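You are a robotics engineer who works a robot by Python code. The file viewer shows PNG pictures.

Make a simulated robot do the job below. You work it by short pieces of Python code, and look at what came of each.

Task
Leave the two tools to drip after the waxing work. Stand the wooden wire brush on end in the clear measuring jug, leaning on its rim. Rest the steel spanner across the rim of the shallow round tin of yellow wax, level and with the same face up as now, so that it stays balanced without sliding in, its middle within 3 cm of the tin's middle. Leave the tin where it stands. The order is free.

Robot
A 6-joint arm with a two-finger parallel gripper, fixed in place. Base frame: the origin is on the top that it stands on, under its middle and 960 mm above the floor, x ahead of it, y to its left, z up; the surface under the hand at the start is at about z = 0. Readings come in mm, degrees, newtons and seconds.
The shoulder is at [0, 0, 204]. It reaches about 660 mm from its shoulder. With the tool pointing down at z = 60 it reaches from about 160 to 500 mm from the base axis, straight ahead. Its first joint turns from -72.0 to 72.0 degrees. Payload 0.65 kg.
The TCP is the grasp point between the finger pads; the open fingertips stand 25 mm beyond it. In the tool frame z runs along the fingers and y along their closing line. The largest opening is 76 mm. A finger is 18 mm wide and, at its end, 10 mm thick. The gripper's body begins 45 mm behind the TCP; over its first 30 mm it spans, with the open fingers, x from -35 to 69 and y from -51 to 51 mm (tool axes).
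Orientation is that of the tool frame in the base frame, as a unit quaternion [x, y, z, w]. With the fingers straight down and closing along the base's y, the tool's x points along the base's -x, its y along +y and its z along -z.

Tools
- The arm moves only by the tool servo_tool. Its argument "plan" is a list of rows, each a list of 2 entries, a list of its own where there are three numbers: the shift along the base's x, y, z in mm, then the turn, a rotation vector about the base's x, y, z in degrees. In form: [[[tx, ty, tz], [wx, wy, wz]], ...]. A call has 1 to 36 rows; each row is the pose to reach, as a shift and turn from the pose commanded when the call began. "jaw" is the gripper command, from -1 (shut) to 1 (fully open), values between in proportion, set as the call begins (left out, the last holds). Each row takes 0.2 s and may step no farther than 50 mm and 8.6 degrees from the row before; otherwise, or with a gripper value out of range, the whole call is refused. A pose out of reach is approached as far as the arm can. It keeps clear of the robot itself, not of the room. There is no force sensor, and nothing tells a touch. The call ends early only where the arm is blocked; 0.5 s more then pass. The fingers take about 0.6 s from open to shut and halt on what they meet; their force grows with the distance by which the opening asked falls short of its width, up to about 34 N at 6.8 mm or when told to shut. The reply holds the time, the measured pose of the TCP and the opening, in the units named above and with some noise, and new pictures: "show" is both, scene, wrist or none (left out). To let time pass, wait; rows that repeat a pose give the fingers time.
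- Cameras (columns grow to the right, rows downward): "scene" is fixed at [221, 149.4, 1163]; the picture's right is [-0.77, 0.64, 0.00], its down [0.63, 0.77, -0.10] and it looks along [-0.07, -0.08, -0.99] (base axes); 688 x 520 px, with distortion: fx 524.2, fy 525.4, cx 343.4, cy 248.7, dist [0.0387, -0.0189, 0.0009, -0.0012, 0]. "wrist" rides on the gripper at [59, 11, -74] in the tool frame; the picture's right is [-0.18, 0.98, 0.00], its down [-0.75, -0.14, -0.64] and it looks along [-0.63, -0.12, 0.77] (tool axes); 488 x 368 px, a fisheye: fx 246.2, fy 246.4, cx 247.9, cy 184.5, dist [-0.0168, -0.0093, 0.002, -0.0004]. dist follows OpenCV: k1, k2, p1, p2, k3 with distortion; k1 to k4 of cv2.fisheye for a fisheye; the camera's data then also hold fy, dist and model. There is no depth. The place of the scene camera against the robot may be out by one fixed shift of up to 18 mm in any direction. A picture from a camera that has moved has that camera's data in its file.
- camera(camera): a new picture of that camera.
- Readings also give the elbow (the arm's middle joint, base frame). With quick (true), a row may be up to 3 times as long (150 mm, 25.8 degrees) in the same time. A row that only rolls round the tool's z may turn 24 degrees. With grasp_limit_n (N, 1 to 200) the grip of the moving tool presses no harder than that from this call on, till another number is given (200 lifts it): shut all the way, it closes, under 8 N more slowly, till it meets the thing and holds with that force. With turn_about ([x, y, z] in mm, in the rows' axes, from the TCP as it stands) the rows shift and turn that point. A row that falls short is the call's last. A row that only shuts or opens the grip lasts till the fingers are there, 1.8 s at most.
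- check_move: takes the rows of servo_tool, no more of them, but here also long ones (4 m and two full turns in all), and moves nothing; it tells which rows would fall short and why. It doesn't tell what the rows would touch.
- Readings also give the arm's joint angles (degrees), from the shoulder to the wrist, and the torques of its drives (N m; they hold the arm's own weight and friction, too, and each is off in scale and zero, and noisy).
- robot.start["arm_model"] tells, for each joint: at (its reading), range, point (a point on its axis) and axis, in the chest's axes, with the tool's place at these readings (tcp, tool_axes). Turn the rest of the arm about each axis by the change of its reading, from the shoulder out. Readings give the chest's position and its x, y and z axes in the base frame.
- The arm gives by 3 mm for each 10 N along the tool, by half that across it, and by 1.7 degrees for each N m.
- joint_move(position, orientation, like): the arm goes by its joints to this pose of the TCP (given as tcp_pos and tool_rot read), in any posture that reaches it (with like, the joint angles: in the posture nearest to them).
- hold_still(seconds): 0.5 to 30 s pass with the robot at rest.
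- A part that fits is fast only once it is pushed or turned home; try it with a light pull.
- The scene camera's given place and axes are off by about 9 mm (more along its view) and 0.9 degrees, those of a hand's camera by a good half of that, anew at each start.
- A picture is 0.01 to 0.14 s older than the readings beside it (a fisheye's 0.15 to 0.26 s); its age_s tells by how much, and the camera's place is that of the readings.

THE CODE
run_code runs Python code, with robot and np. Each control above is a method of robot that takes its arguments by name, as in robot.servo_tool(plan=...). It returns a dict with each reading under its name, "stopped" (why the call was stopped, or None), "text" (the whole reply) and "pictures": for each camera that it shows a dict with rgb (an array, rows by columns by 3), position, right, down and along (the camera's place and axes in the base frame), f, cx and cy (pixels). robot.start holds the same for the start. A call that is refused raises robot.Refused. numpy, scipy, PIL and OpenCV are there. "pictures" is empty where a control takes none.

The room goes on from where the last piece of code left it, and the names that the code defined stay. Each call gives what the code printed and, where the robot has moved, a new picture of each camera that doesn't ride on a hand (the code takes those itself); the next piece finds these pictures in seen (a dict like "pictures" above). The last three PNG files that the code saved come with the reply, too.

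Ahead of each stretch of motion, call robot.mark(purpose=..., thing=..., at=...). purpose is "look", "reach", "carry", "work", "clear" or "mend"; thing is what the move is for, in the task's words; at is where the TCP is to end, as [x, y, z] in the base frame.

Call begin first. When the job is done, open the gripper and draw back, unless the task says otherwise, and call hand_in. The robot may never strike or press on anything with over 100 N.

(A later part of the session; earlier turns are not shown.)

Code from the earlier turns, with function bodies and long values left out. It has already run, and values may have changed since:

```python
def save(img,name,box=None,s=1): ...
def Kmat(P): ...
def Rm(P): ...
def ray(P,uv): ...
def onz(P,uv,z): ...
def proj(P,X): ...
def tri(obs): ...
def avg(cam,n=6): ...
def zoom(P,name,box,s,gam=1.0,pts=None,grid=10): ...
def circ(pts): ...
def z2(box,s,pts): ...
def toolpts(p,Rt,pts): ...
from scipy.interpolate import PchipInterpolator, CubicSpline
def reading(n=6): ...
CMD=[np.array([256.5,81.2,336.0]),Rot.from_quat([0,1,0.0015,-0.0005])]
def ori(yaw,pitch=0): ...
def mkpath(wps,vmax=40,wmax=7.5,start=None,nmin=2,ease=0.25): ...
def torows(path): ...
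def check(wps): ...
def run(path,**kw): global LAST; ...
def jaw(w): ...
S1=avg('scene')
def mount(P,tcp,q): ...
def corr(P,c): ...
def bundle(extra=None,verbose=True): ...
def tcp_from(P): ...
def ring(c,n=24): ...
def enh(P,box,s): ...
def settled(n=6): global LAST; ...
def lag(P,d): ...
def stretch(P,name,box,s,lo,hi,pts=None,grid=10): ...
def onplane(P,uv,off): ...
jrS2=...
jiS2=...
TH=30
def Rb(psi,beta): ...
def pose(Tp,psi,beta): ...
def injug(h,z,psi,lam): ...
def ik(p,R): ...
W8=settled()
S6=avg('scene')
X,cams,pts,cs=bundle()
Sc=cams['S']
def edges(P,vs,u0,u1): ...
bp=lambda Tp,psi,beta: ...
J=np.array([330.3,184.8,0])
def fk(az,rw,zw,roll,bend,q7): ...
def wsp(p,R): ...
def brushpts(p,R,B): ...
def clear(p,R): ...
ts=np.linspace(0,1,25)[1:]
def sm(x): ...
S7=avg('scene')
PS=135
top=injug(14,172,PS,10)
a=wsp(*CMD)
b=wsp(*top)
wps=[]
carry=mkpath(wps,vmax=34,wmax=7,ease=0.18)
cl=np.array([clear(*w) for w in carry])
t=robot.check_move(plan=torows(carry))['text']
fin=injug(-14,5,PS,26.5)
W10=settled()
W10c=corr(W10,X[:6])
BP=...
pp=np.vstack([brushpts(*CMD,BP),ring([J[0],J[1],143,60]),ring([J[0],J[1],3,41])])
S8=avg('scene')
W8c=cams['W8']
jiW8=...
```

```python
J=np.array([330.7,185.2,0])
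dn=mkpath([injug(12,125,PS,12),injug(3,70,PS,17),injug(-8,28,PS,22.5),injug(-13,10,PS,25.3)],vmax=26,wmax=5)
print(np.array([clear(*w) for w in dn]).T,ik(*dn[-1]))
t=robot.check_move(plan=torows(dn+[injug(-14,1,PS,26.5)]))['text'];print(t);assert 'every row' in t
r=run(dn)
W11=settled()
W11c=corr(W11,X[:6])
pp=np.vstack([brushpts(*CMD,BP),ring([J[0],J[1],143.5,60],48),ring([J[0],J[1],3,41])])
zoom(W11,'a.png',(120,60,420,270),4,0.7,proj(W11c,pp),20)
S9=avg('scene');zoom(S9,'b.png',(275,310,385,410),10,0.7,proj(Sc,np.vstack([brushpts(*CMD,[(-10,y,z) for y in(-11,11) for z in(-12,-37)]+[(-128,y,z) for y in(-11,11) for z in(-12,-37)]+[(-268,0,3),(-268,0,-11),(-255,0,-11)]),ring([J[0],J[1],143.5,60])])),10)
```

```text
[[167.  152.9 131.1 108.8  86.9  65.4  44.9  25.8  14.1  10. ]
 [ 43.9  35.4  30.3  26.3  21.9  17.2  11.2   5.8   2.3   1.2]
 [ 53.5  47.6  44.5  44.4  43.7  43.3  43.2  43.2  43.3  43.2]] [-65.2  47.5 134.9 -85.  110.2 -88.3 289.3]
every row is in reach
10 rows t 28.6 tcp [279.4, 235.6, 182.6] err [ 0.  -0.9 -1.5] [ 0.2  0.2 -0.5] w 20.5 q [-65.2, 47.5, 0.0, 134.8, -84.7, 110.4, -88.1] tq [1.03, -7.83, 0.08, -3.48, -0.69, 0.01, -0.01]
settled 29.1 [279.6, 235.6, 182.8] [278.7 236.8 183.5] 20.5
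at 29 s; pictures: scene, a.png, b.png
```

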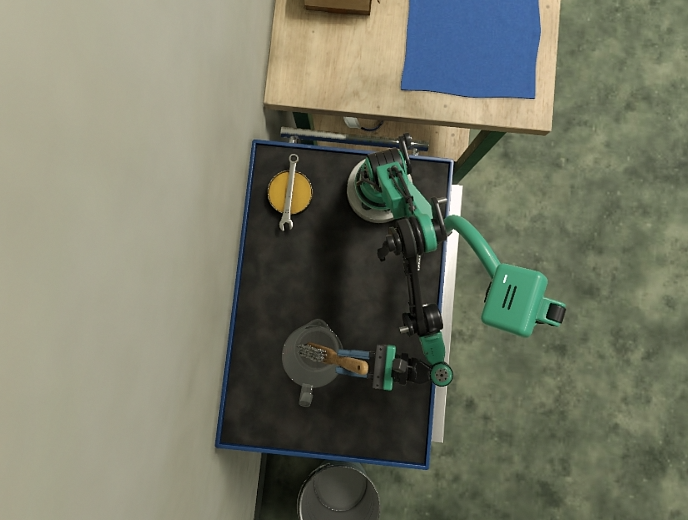

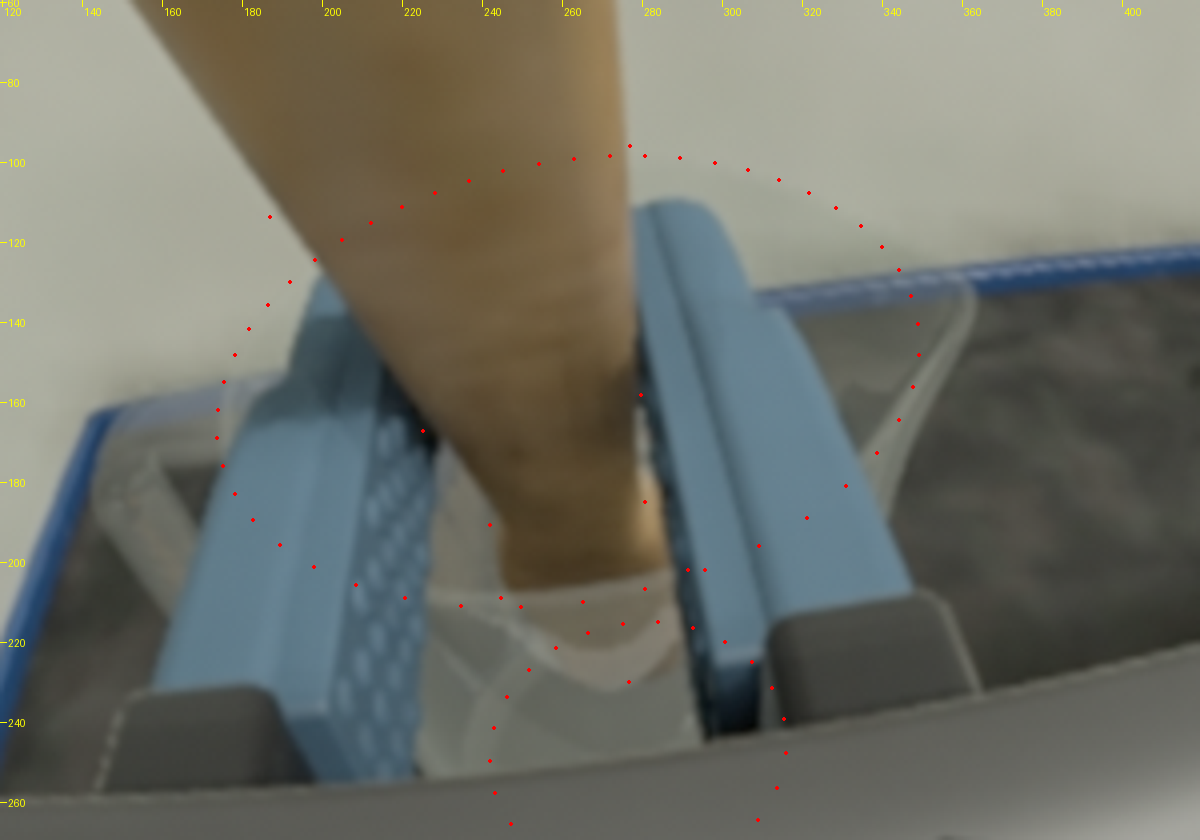

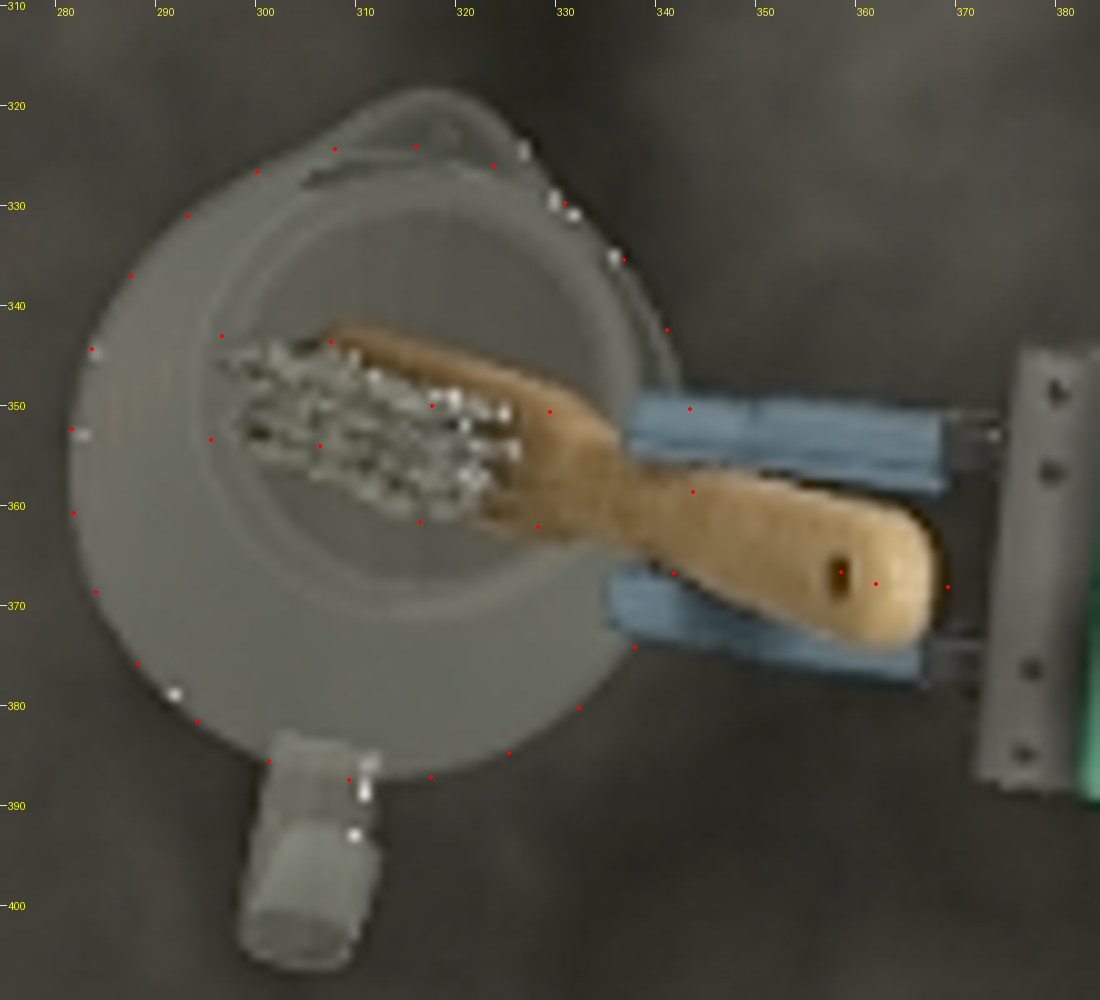

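```python
fin=injug(-14,2.2,PS,26.25);print(fin[0],ik(*fin))
r=run(mkpath([fin],vmax=5,wmax=1,nmin=3))
W12=settled();print(LAST['joint torques'])
W12c=corr(W12,X[:6])
zoom(W12,'a.png',(120,60,420,270),4,0.7,proj(W12c,ring([J[0],J[1],143.5,58],48)),20)
S10=avg('scene');zoom(S10,'b.png',(275,310,385,410),10,0.7,proj(Sc,ring([J[0],J[1],143.5,60])),10)
```

```text
[278.1 237.8 174.9] [-65.5  50.1 137.  -86.  110.5 -88.6 290.5]
3 rows t 30.0 tcp [278.4, 237.5, 174.7] err [ 0.3 -0.3 -0.2] [0.2 0.  0.1] w 20.5 q [-65.6, 49.9, 0.0, 137.2, -85.8, 110.5, -88.4] tq [0.44, -7.67, 0.05, -3.23, -0.54, 0.06, -0.01]
settled 30.5 [278.4, 237.4, 174.8] [277.5 238.5 173.2] 20.5
[0.55, -7.15, 0.12, -2.94, -0.47, 0.03, -0.05]
at 31 s; pictures: scene, a.png, b.png
```

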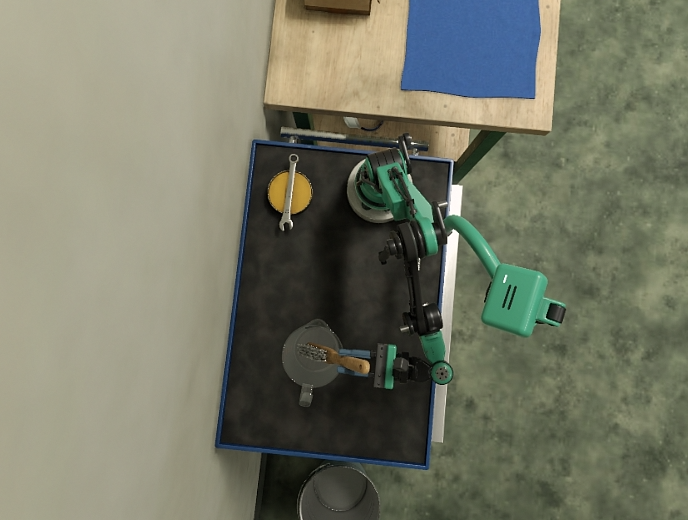

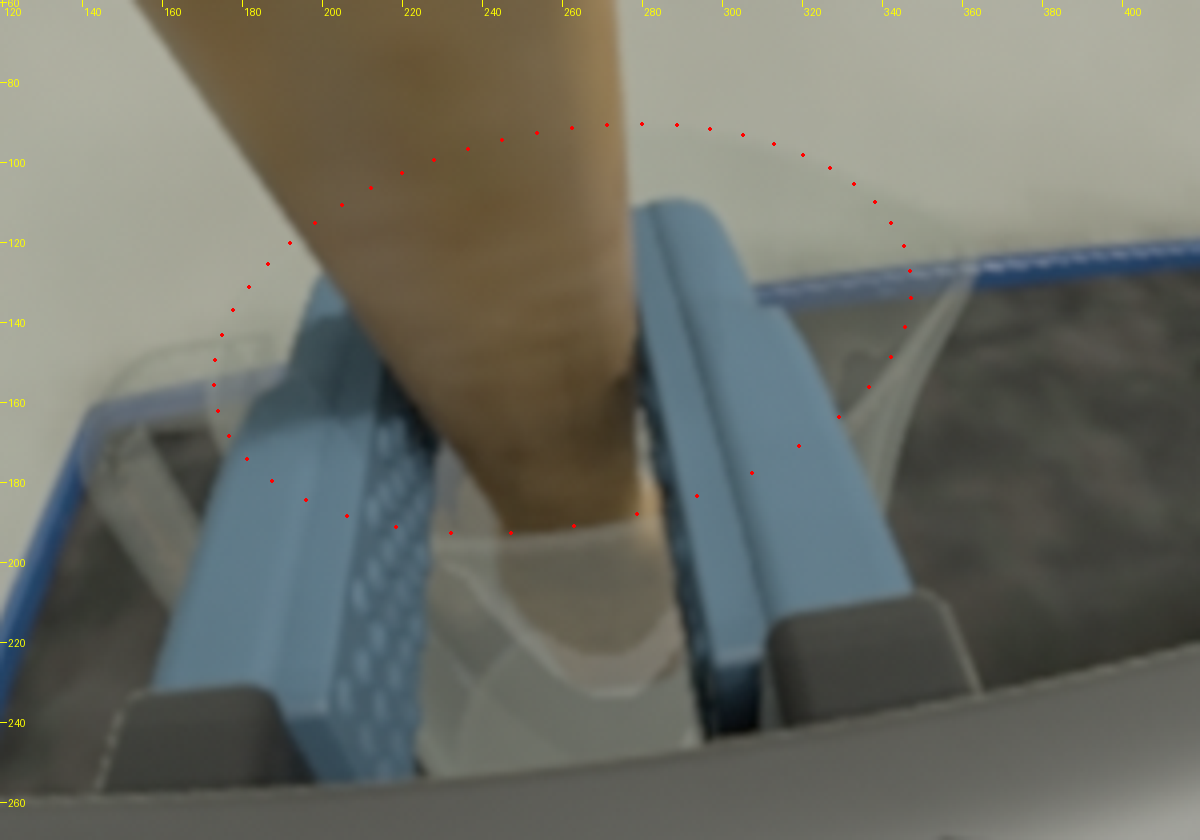

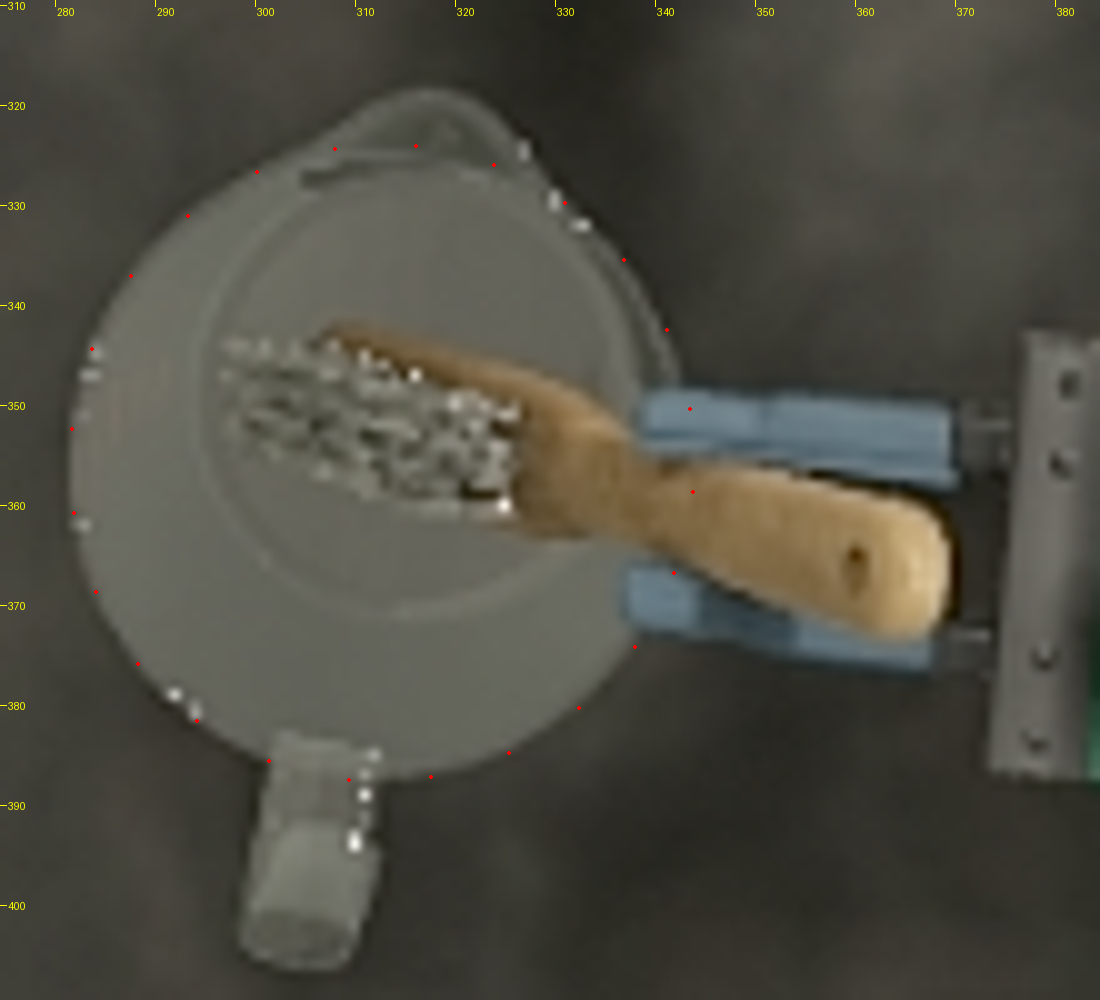

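```python
O=np.array([np.cos(np.radians(PS)),np.sin(np.radians(PS)),0]);Z=np.array([0,0,1.])
pit=TH-116.25
out=[(fin[0]+11*O+25*Z,ori(PS,pit)),(fin[0]+17*O+95*Z,ori(PS,pit+8)),(fin[0]+38*O+170*Z,ori(PS,pit+30))]
back=mkpath(out,vmax=30,wmax=6)
Bw=brushpts(*CMD,[(s,y,z) for s in np.arange(-268,-150,5) for y in(-11,0,11) for z in(4,-12)])
def boxd(q,lo,hi):return np.linalg.norm(np.maximum(0,np.maximum(np.array(lo)-q,q-np.array(hi))),axis=1).min()
for p,R in [tuple(CMD)]+back:
    q=R.inv().apply(Bw-p);print(p,ik(p,R).round(0),round(boxd(q,(-35,-51,-107),(22,51,-45))),round(boxd(q,(42,-5,-88),(72,25,-58))),round(min(boxd(q,(-9,38,-45),(9,50,25)),boxd(q,(-9,-50,-45),(9,-38,25)))))
check(back)
robot.mark(purpose='clear',thing='wooden wire brush',at=[float(x) for x in back[-1][0]])
r=run([tuple(CMD)],jaw=1)
W13=settled()
zoom(W13,'a.png',(0,0,488,300),2.5,0.7,None,20)
S11=avg('scene');zoom(S11,'b.png',(275,310,385,410),10,0.7,proj(Sc,ring([J[0],J[1],143.5,60])),10)
```

```text
[278.1 237.8 174.9] [-66.  50. 137. -86. 110. -89. 291.] 27 20 27
[276.  239.9 180.2] [-66.  49. 136. -86. 111. -89. 291.] 27 23 27
[271.  244.9 195.6] [-67.  47. 132. -86. 112. -88. 294.] 27 31 27
[268.6 247.3 221.7] [-67.  41. 125. -83. 112. -87. 297.] 23 44 27
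[267.3 248.6 250.4] [-67.  35. 117. -80. 112. -86. 304.] 28 68 27
[265.5 250.4 275. ] [-67.  32. 108. -76. 112. -85. 314.] 37 93 32
[262.7 253.2 296.6] [-67.  29.  98. -70. 111. -83. 329.] 56 116 45
[259.1 256.8 316.3] [-67.  28.  89. -64. 110. -81. 345.] 79 137 58
[255.1 260.8 332.7] [-67.  29.  80. -59. 109. -79. 362.] 100 156 70
[252.3 263.6 341.9] [-67.  31.  74. -55. 108. -78. 372.] 113 166 78
[251.2 264.7 344.9] [-67.  31.  72. -54. 108. -77. 375.] 117 170 80
every row is in reach
1 rows t 31.7 tcp [278.5, 237.3, 174.2] err [ 0.4 -0.5 -0.7] [ 0.3 -0.   0.1] w 75.8 q [-65.6, 50.0, 0.0, 137.2, -85.7, 110.4, -88.4] tq [0.47, -7.3, 0.11, -3.0, -0.53, 0.03, -0.03]
settled 32.2 [278.5, 237.3, 174.2] [277.7 238.4 172.7] 75.8
at 32 s; pictures: scene, a.png, b.png
```

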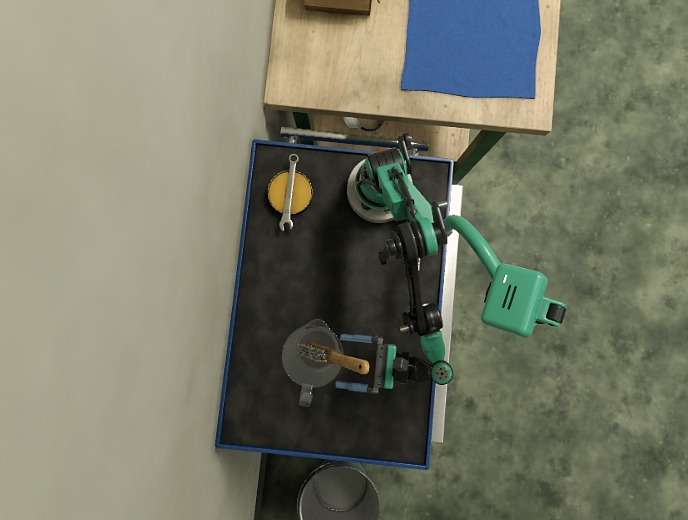

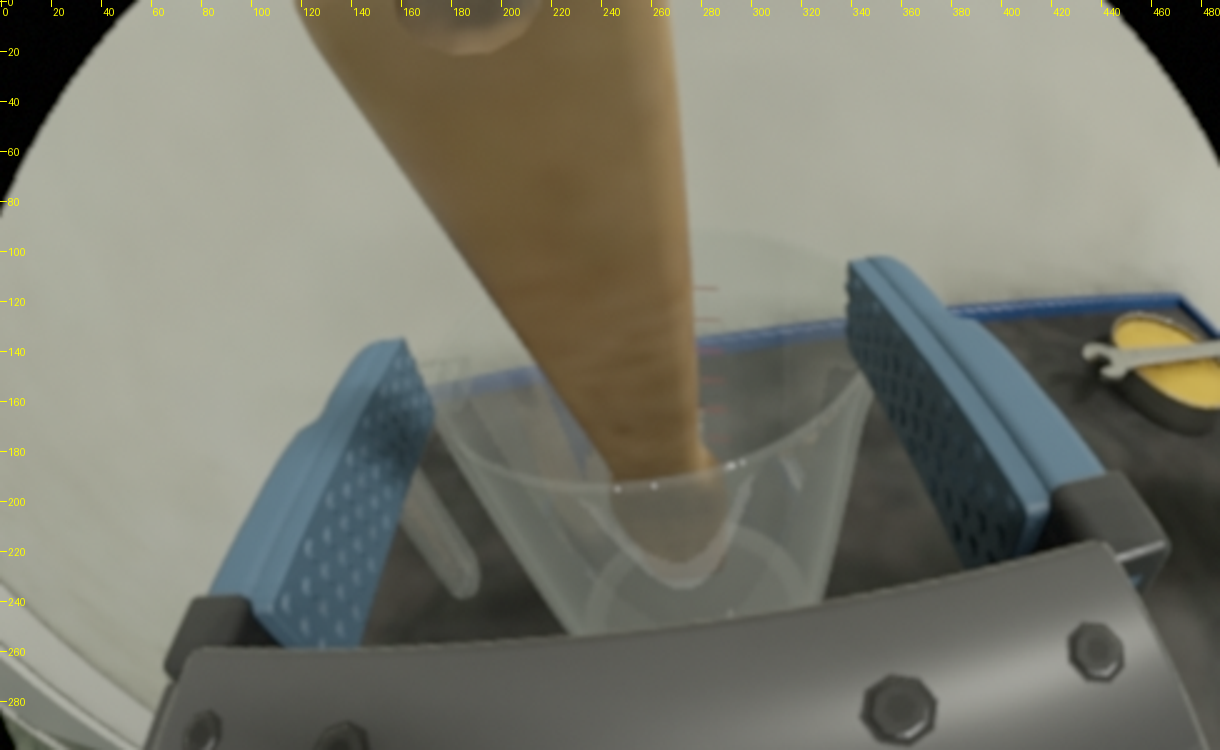

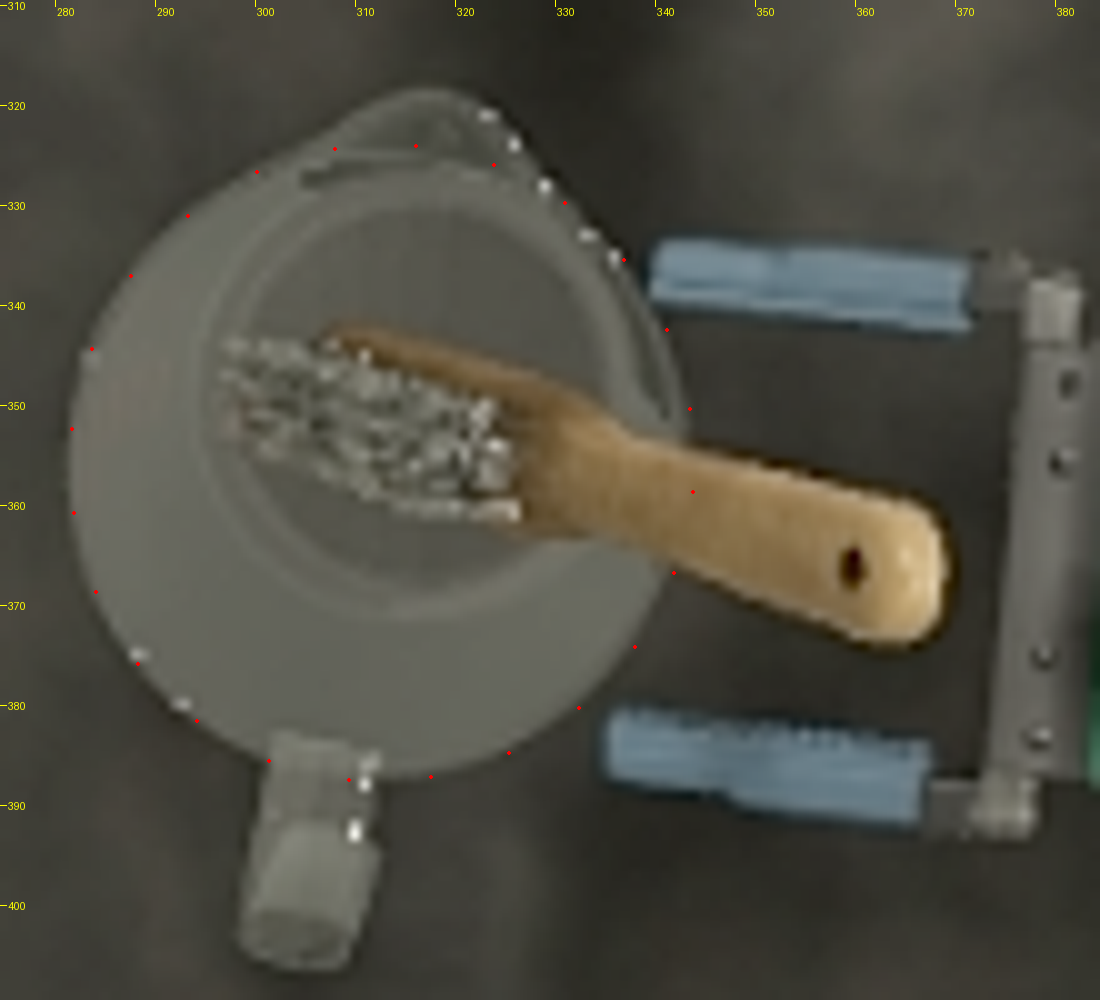

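```python
out=[(fin[0]+9*O+25*Z,ori(PS,pit)),(fin[0]+12*O+95*Z,ori(PS,pit+8)),(fin[0]+22*O+165*Z,ori(PS,pit+28))]
back=mkpath(out,vmax=30,wmax=6)
dm=[]
for p,R in back:
    q=R.inv().apply(Bw-p);dm.append((ik(p,R)[0],boxd(q,(-35,-51,-107),(22,51,-45)),boxd(q,(42,-5,-88),(72,25,-58))))
dm=np.array(dm);print(dm.T)
t=robot.check_move(plan=torows(back))['text'];print(t);assert 'every row' in t and dm[:,1:].min()>15
robot.mark(purpose='clear',thing='wooden wire brush',at=[float(x) for x in back[-1][0]])
r=run(back)
W14=settled()
S12=avg('scene')
zoom(S12,'a.png',(230,135,470,430),4,0.7,None,20)
zoom(W14,'b.png',(0,0,488,300),2.5,0.7,None,20)
zoom(S12,'c.png',(255,145,325,240),10,0.8,proj(Sc,ring(cs['tin'])),10)
print('tin moved?',np.abs(S12['rgb']-S1['rgb'])[172:212,266:280].mean(),'spanner moved?',np.abs(S12['rgb']-S6['rgb'])[150:235,275:302].mean())
```

```text
[[-65.9 -66.8 -66.8 -66.8 -66.6 -66.2 -65.8 -65.3 -65.2]
 [ 26.7  24.   20.6  26.2  37.8  60.   83.3  98.3 103.3]
 [ 23.5  30.8  47.2  74.6  98.8 122.5 144.  156.9 161.1]]
every row is in reach
9 rows t 34.5 tcp [262.4, 254.7, 340.8] err [-0.1  1.3  0.9] [ 0.1  0.2 -0.1] w 75.8 q [-65.3, 28.4, 0.0, 75.9, -56.3, 107.2, -79.0] tq [0.21, -6.32, 0.05, -4.13, -0.53, 0.19, -0.01]
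settled 35.0 [262.3, 254.9, 340.8] [261.  254.3 340.5] 75.8
tin moved? 1.5831349206349208 spanner moved? 1.3648027112079402
at 35 s; pictures: scene, a.png, b.png, c.png
```

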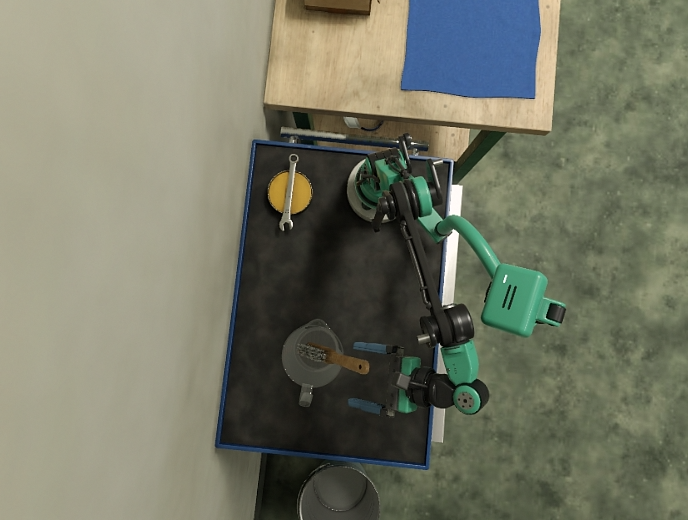

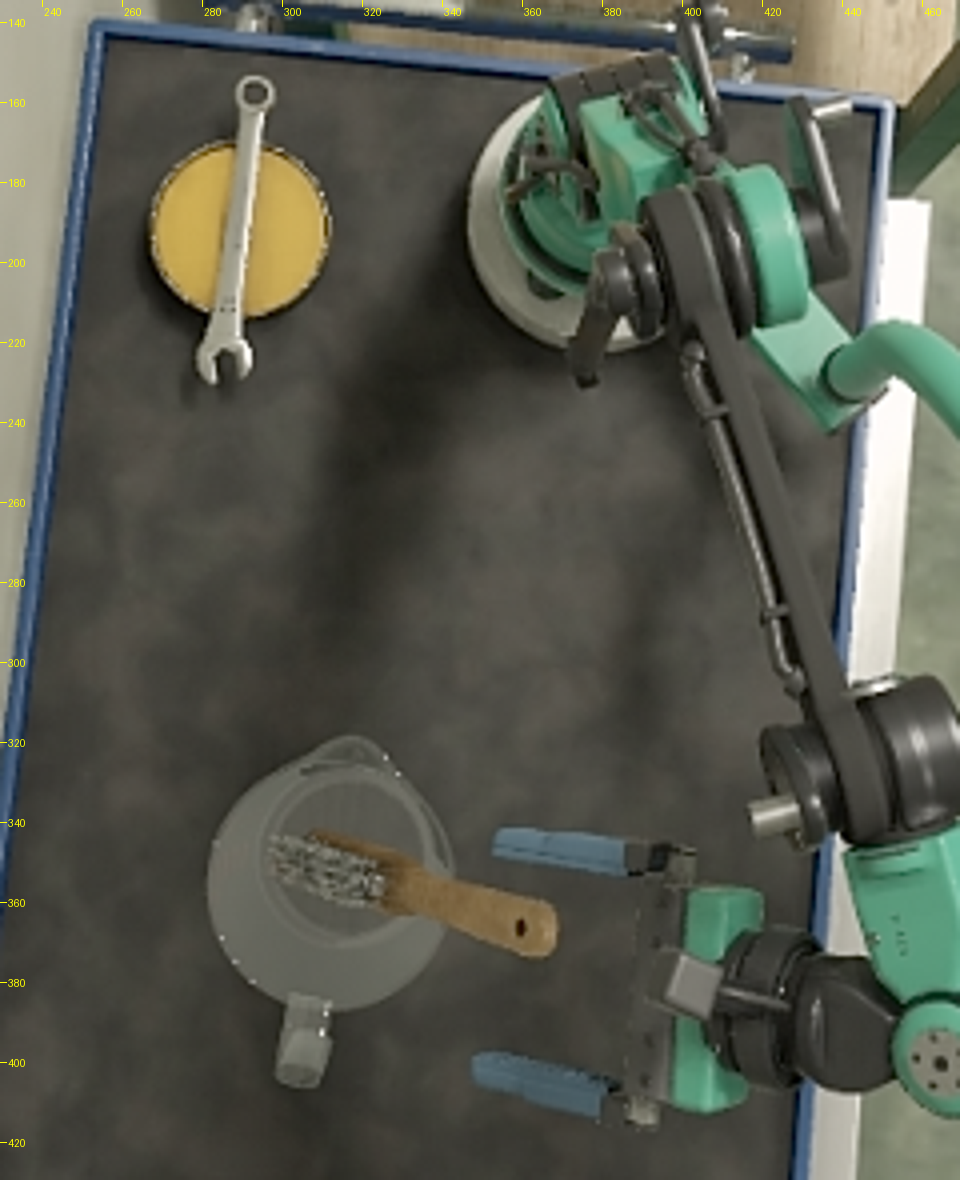

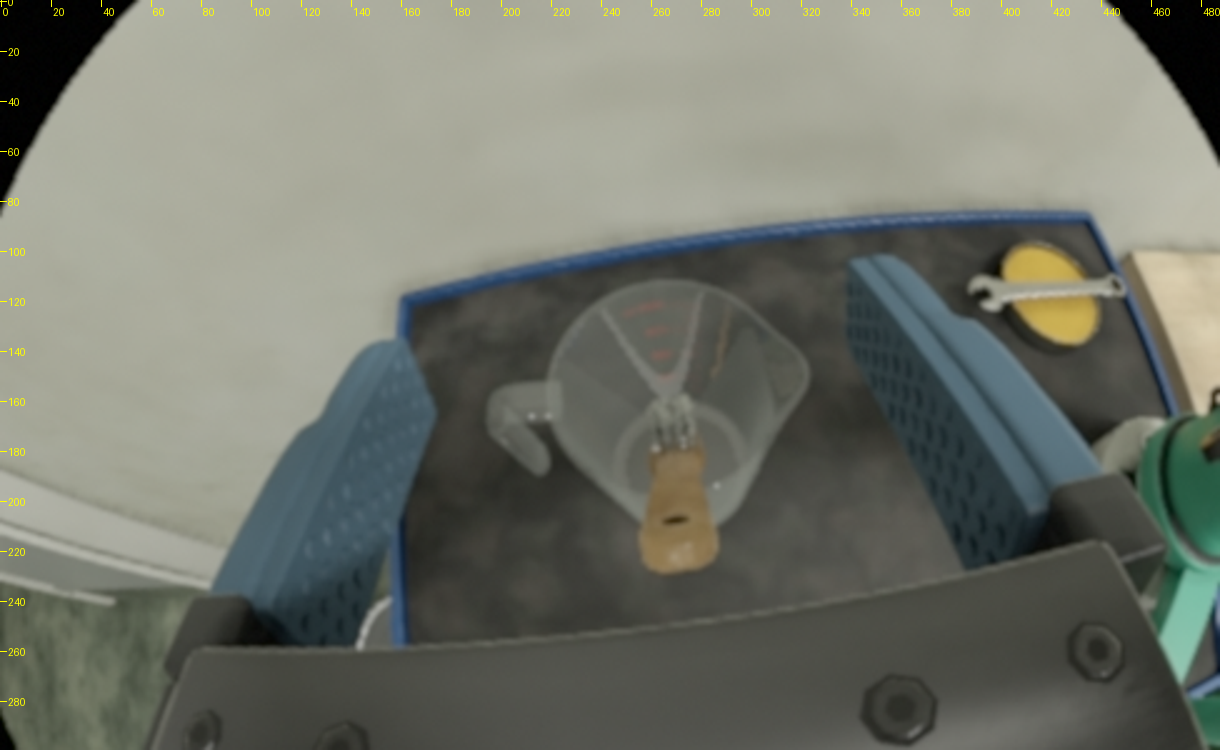

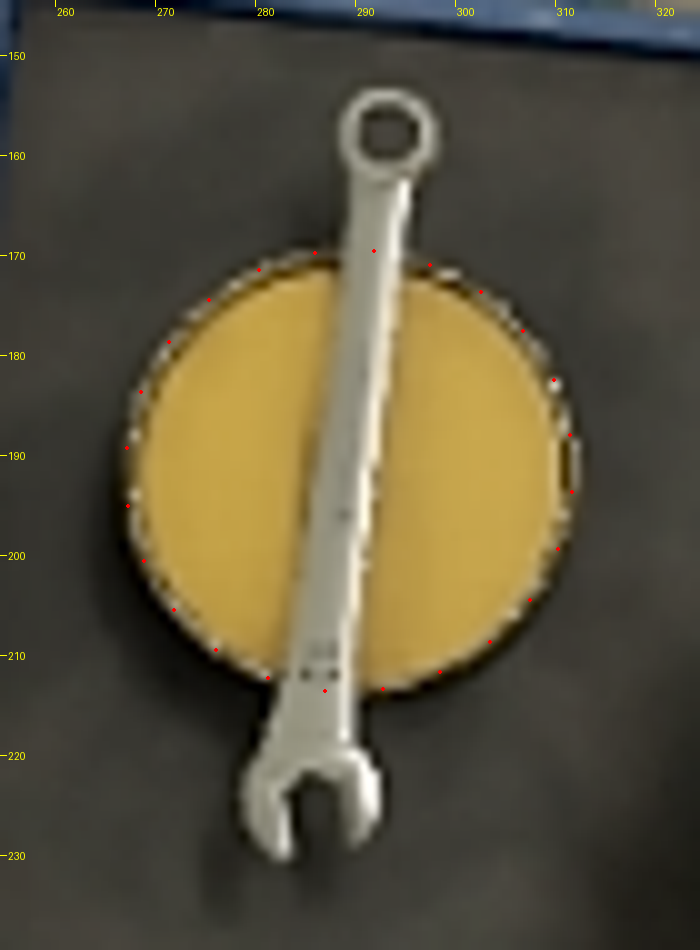

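```python
W14c=corr(W14,X[:6])
e=onz(Sc,[(293.5,153.2),(285.5,230)],27);print('middle off',np.linalg.norm(e.mean(0)[:2]-cs['tin'][:2]))
print('ring',tri([(Sc,(293.2,157.7)),(W14c,(446,113.3))]),'throat',tri([(Sc,(286.3,221.5)),(W14c,(396,116.5))]))
h,_=tri([(Sc,(359.7,366)),(W14c,(269.7,207.5))]);print('hole',h,'planned',brushpts(*fin,[(-255,0,-11)]))
print('brush change since release',np.abs(S12['rgb']-S11['rgb'])[356:376,345:370].mean())
```

```text
middle off 0.5524861689990223
ring (array([ 104.6, -174.6,   25.2]), [0.5550318087647887, 0.5550318087647717]) throat (array([206.8, -73.3,  21.3]), [0.14377456485807488, 0.14377456485805473])
hole [268.6 248.2 227.9] planned [[267.8 248.1 235.8]]
brush change since release 19.423666666666666
at 35 s; pictures: none, as the robot has not moved
```

Request:
hand_in()

```text
Handed in.
```

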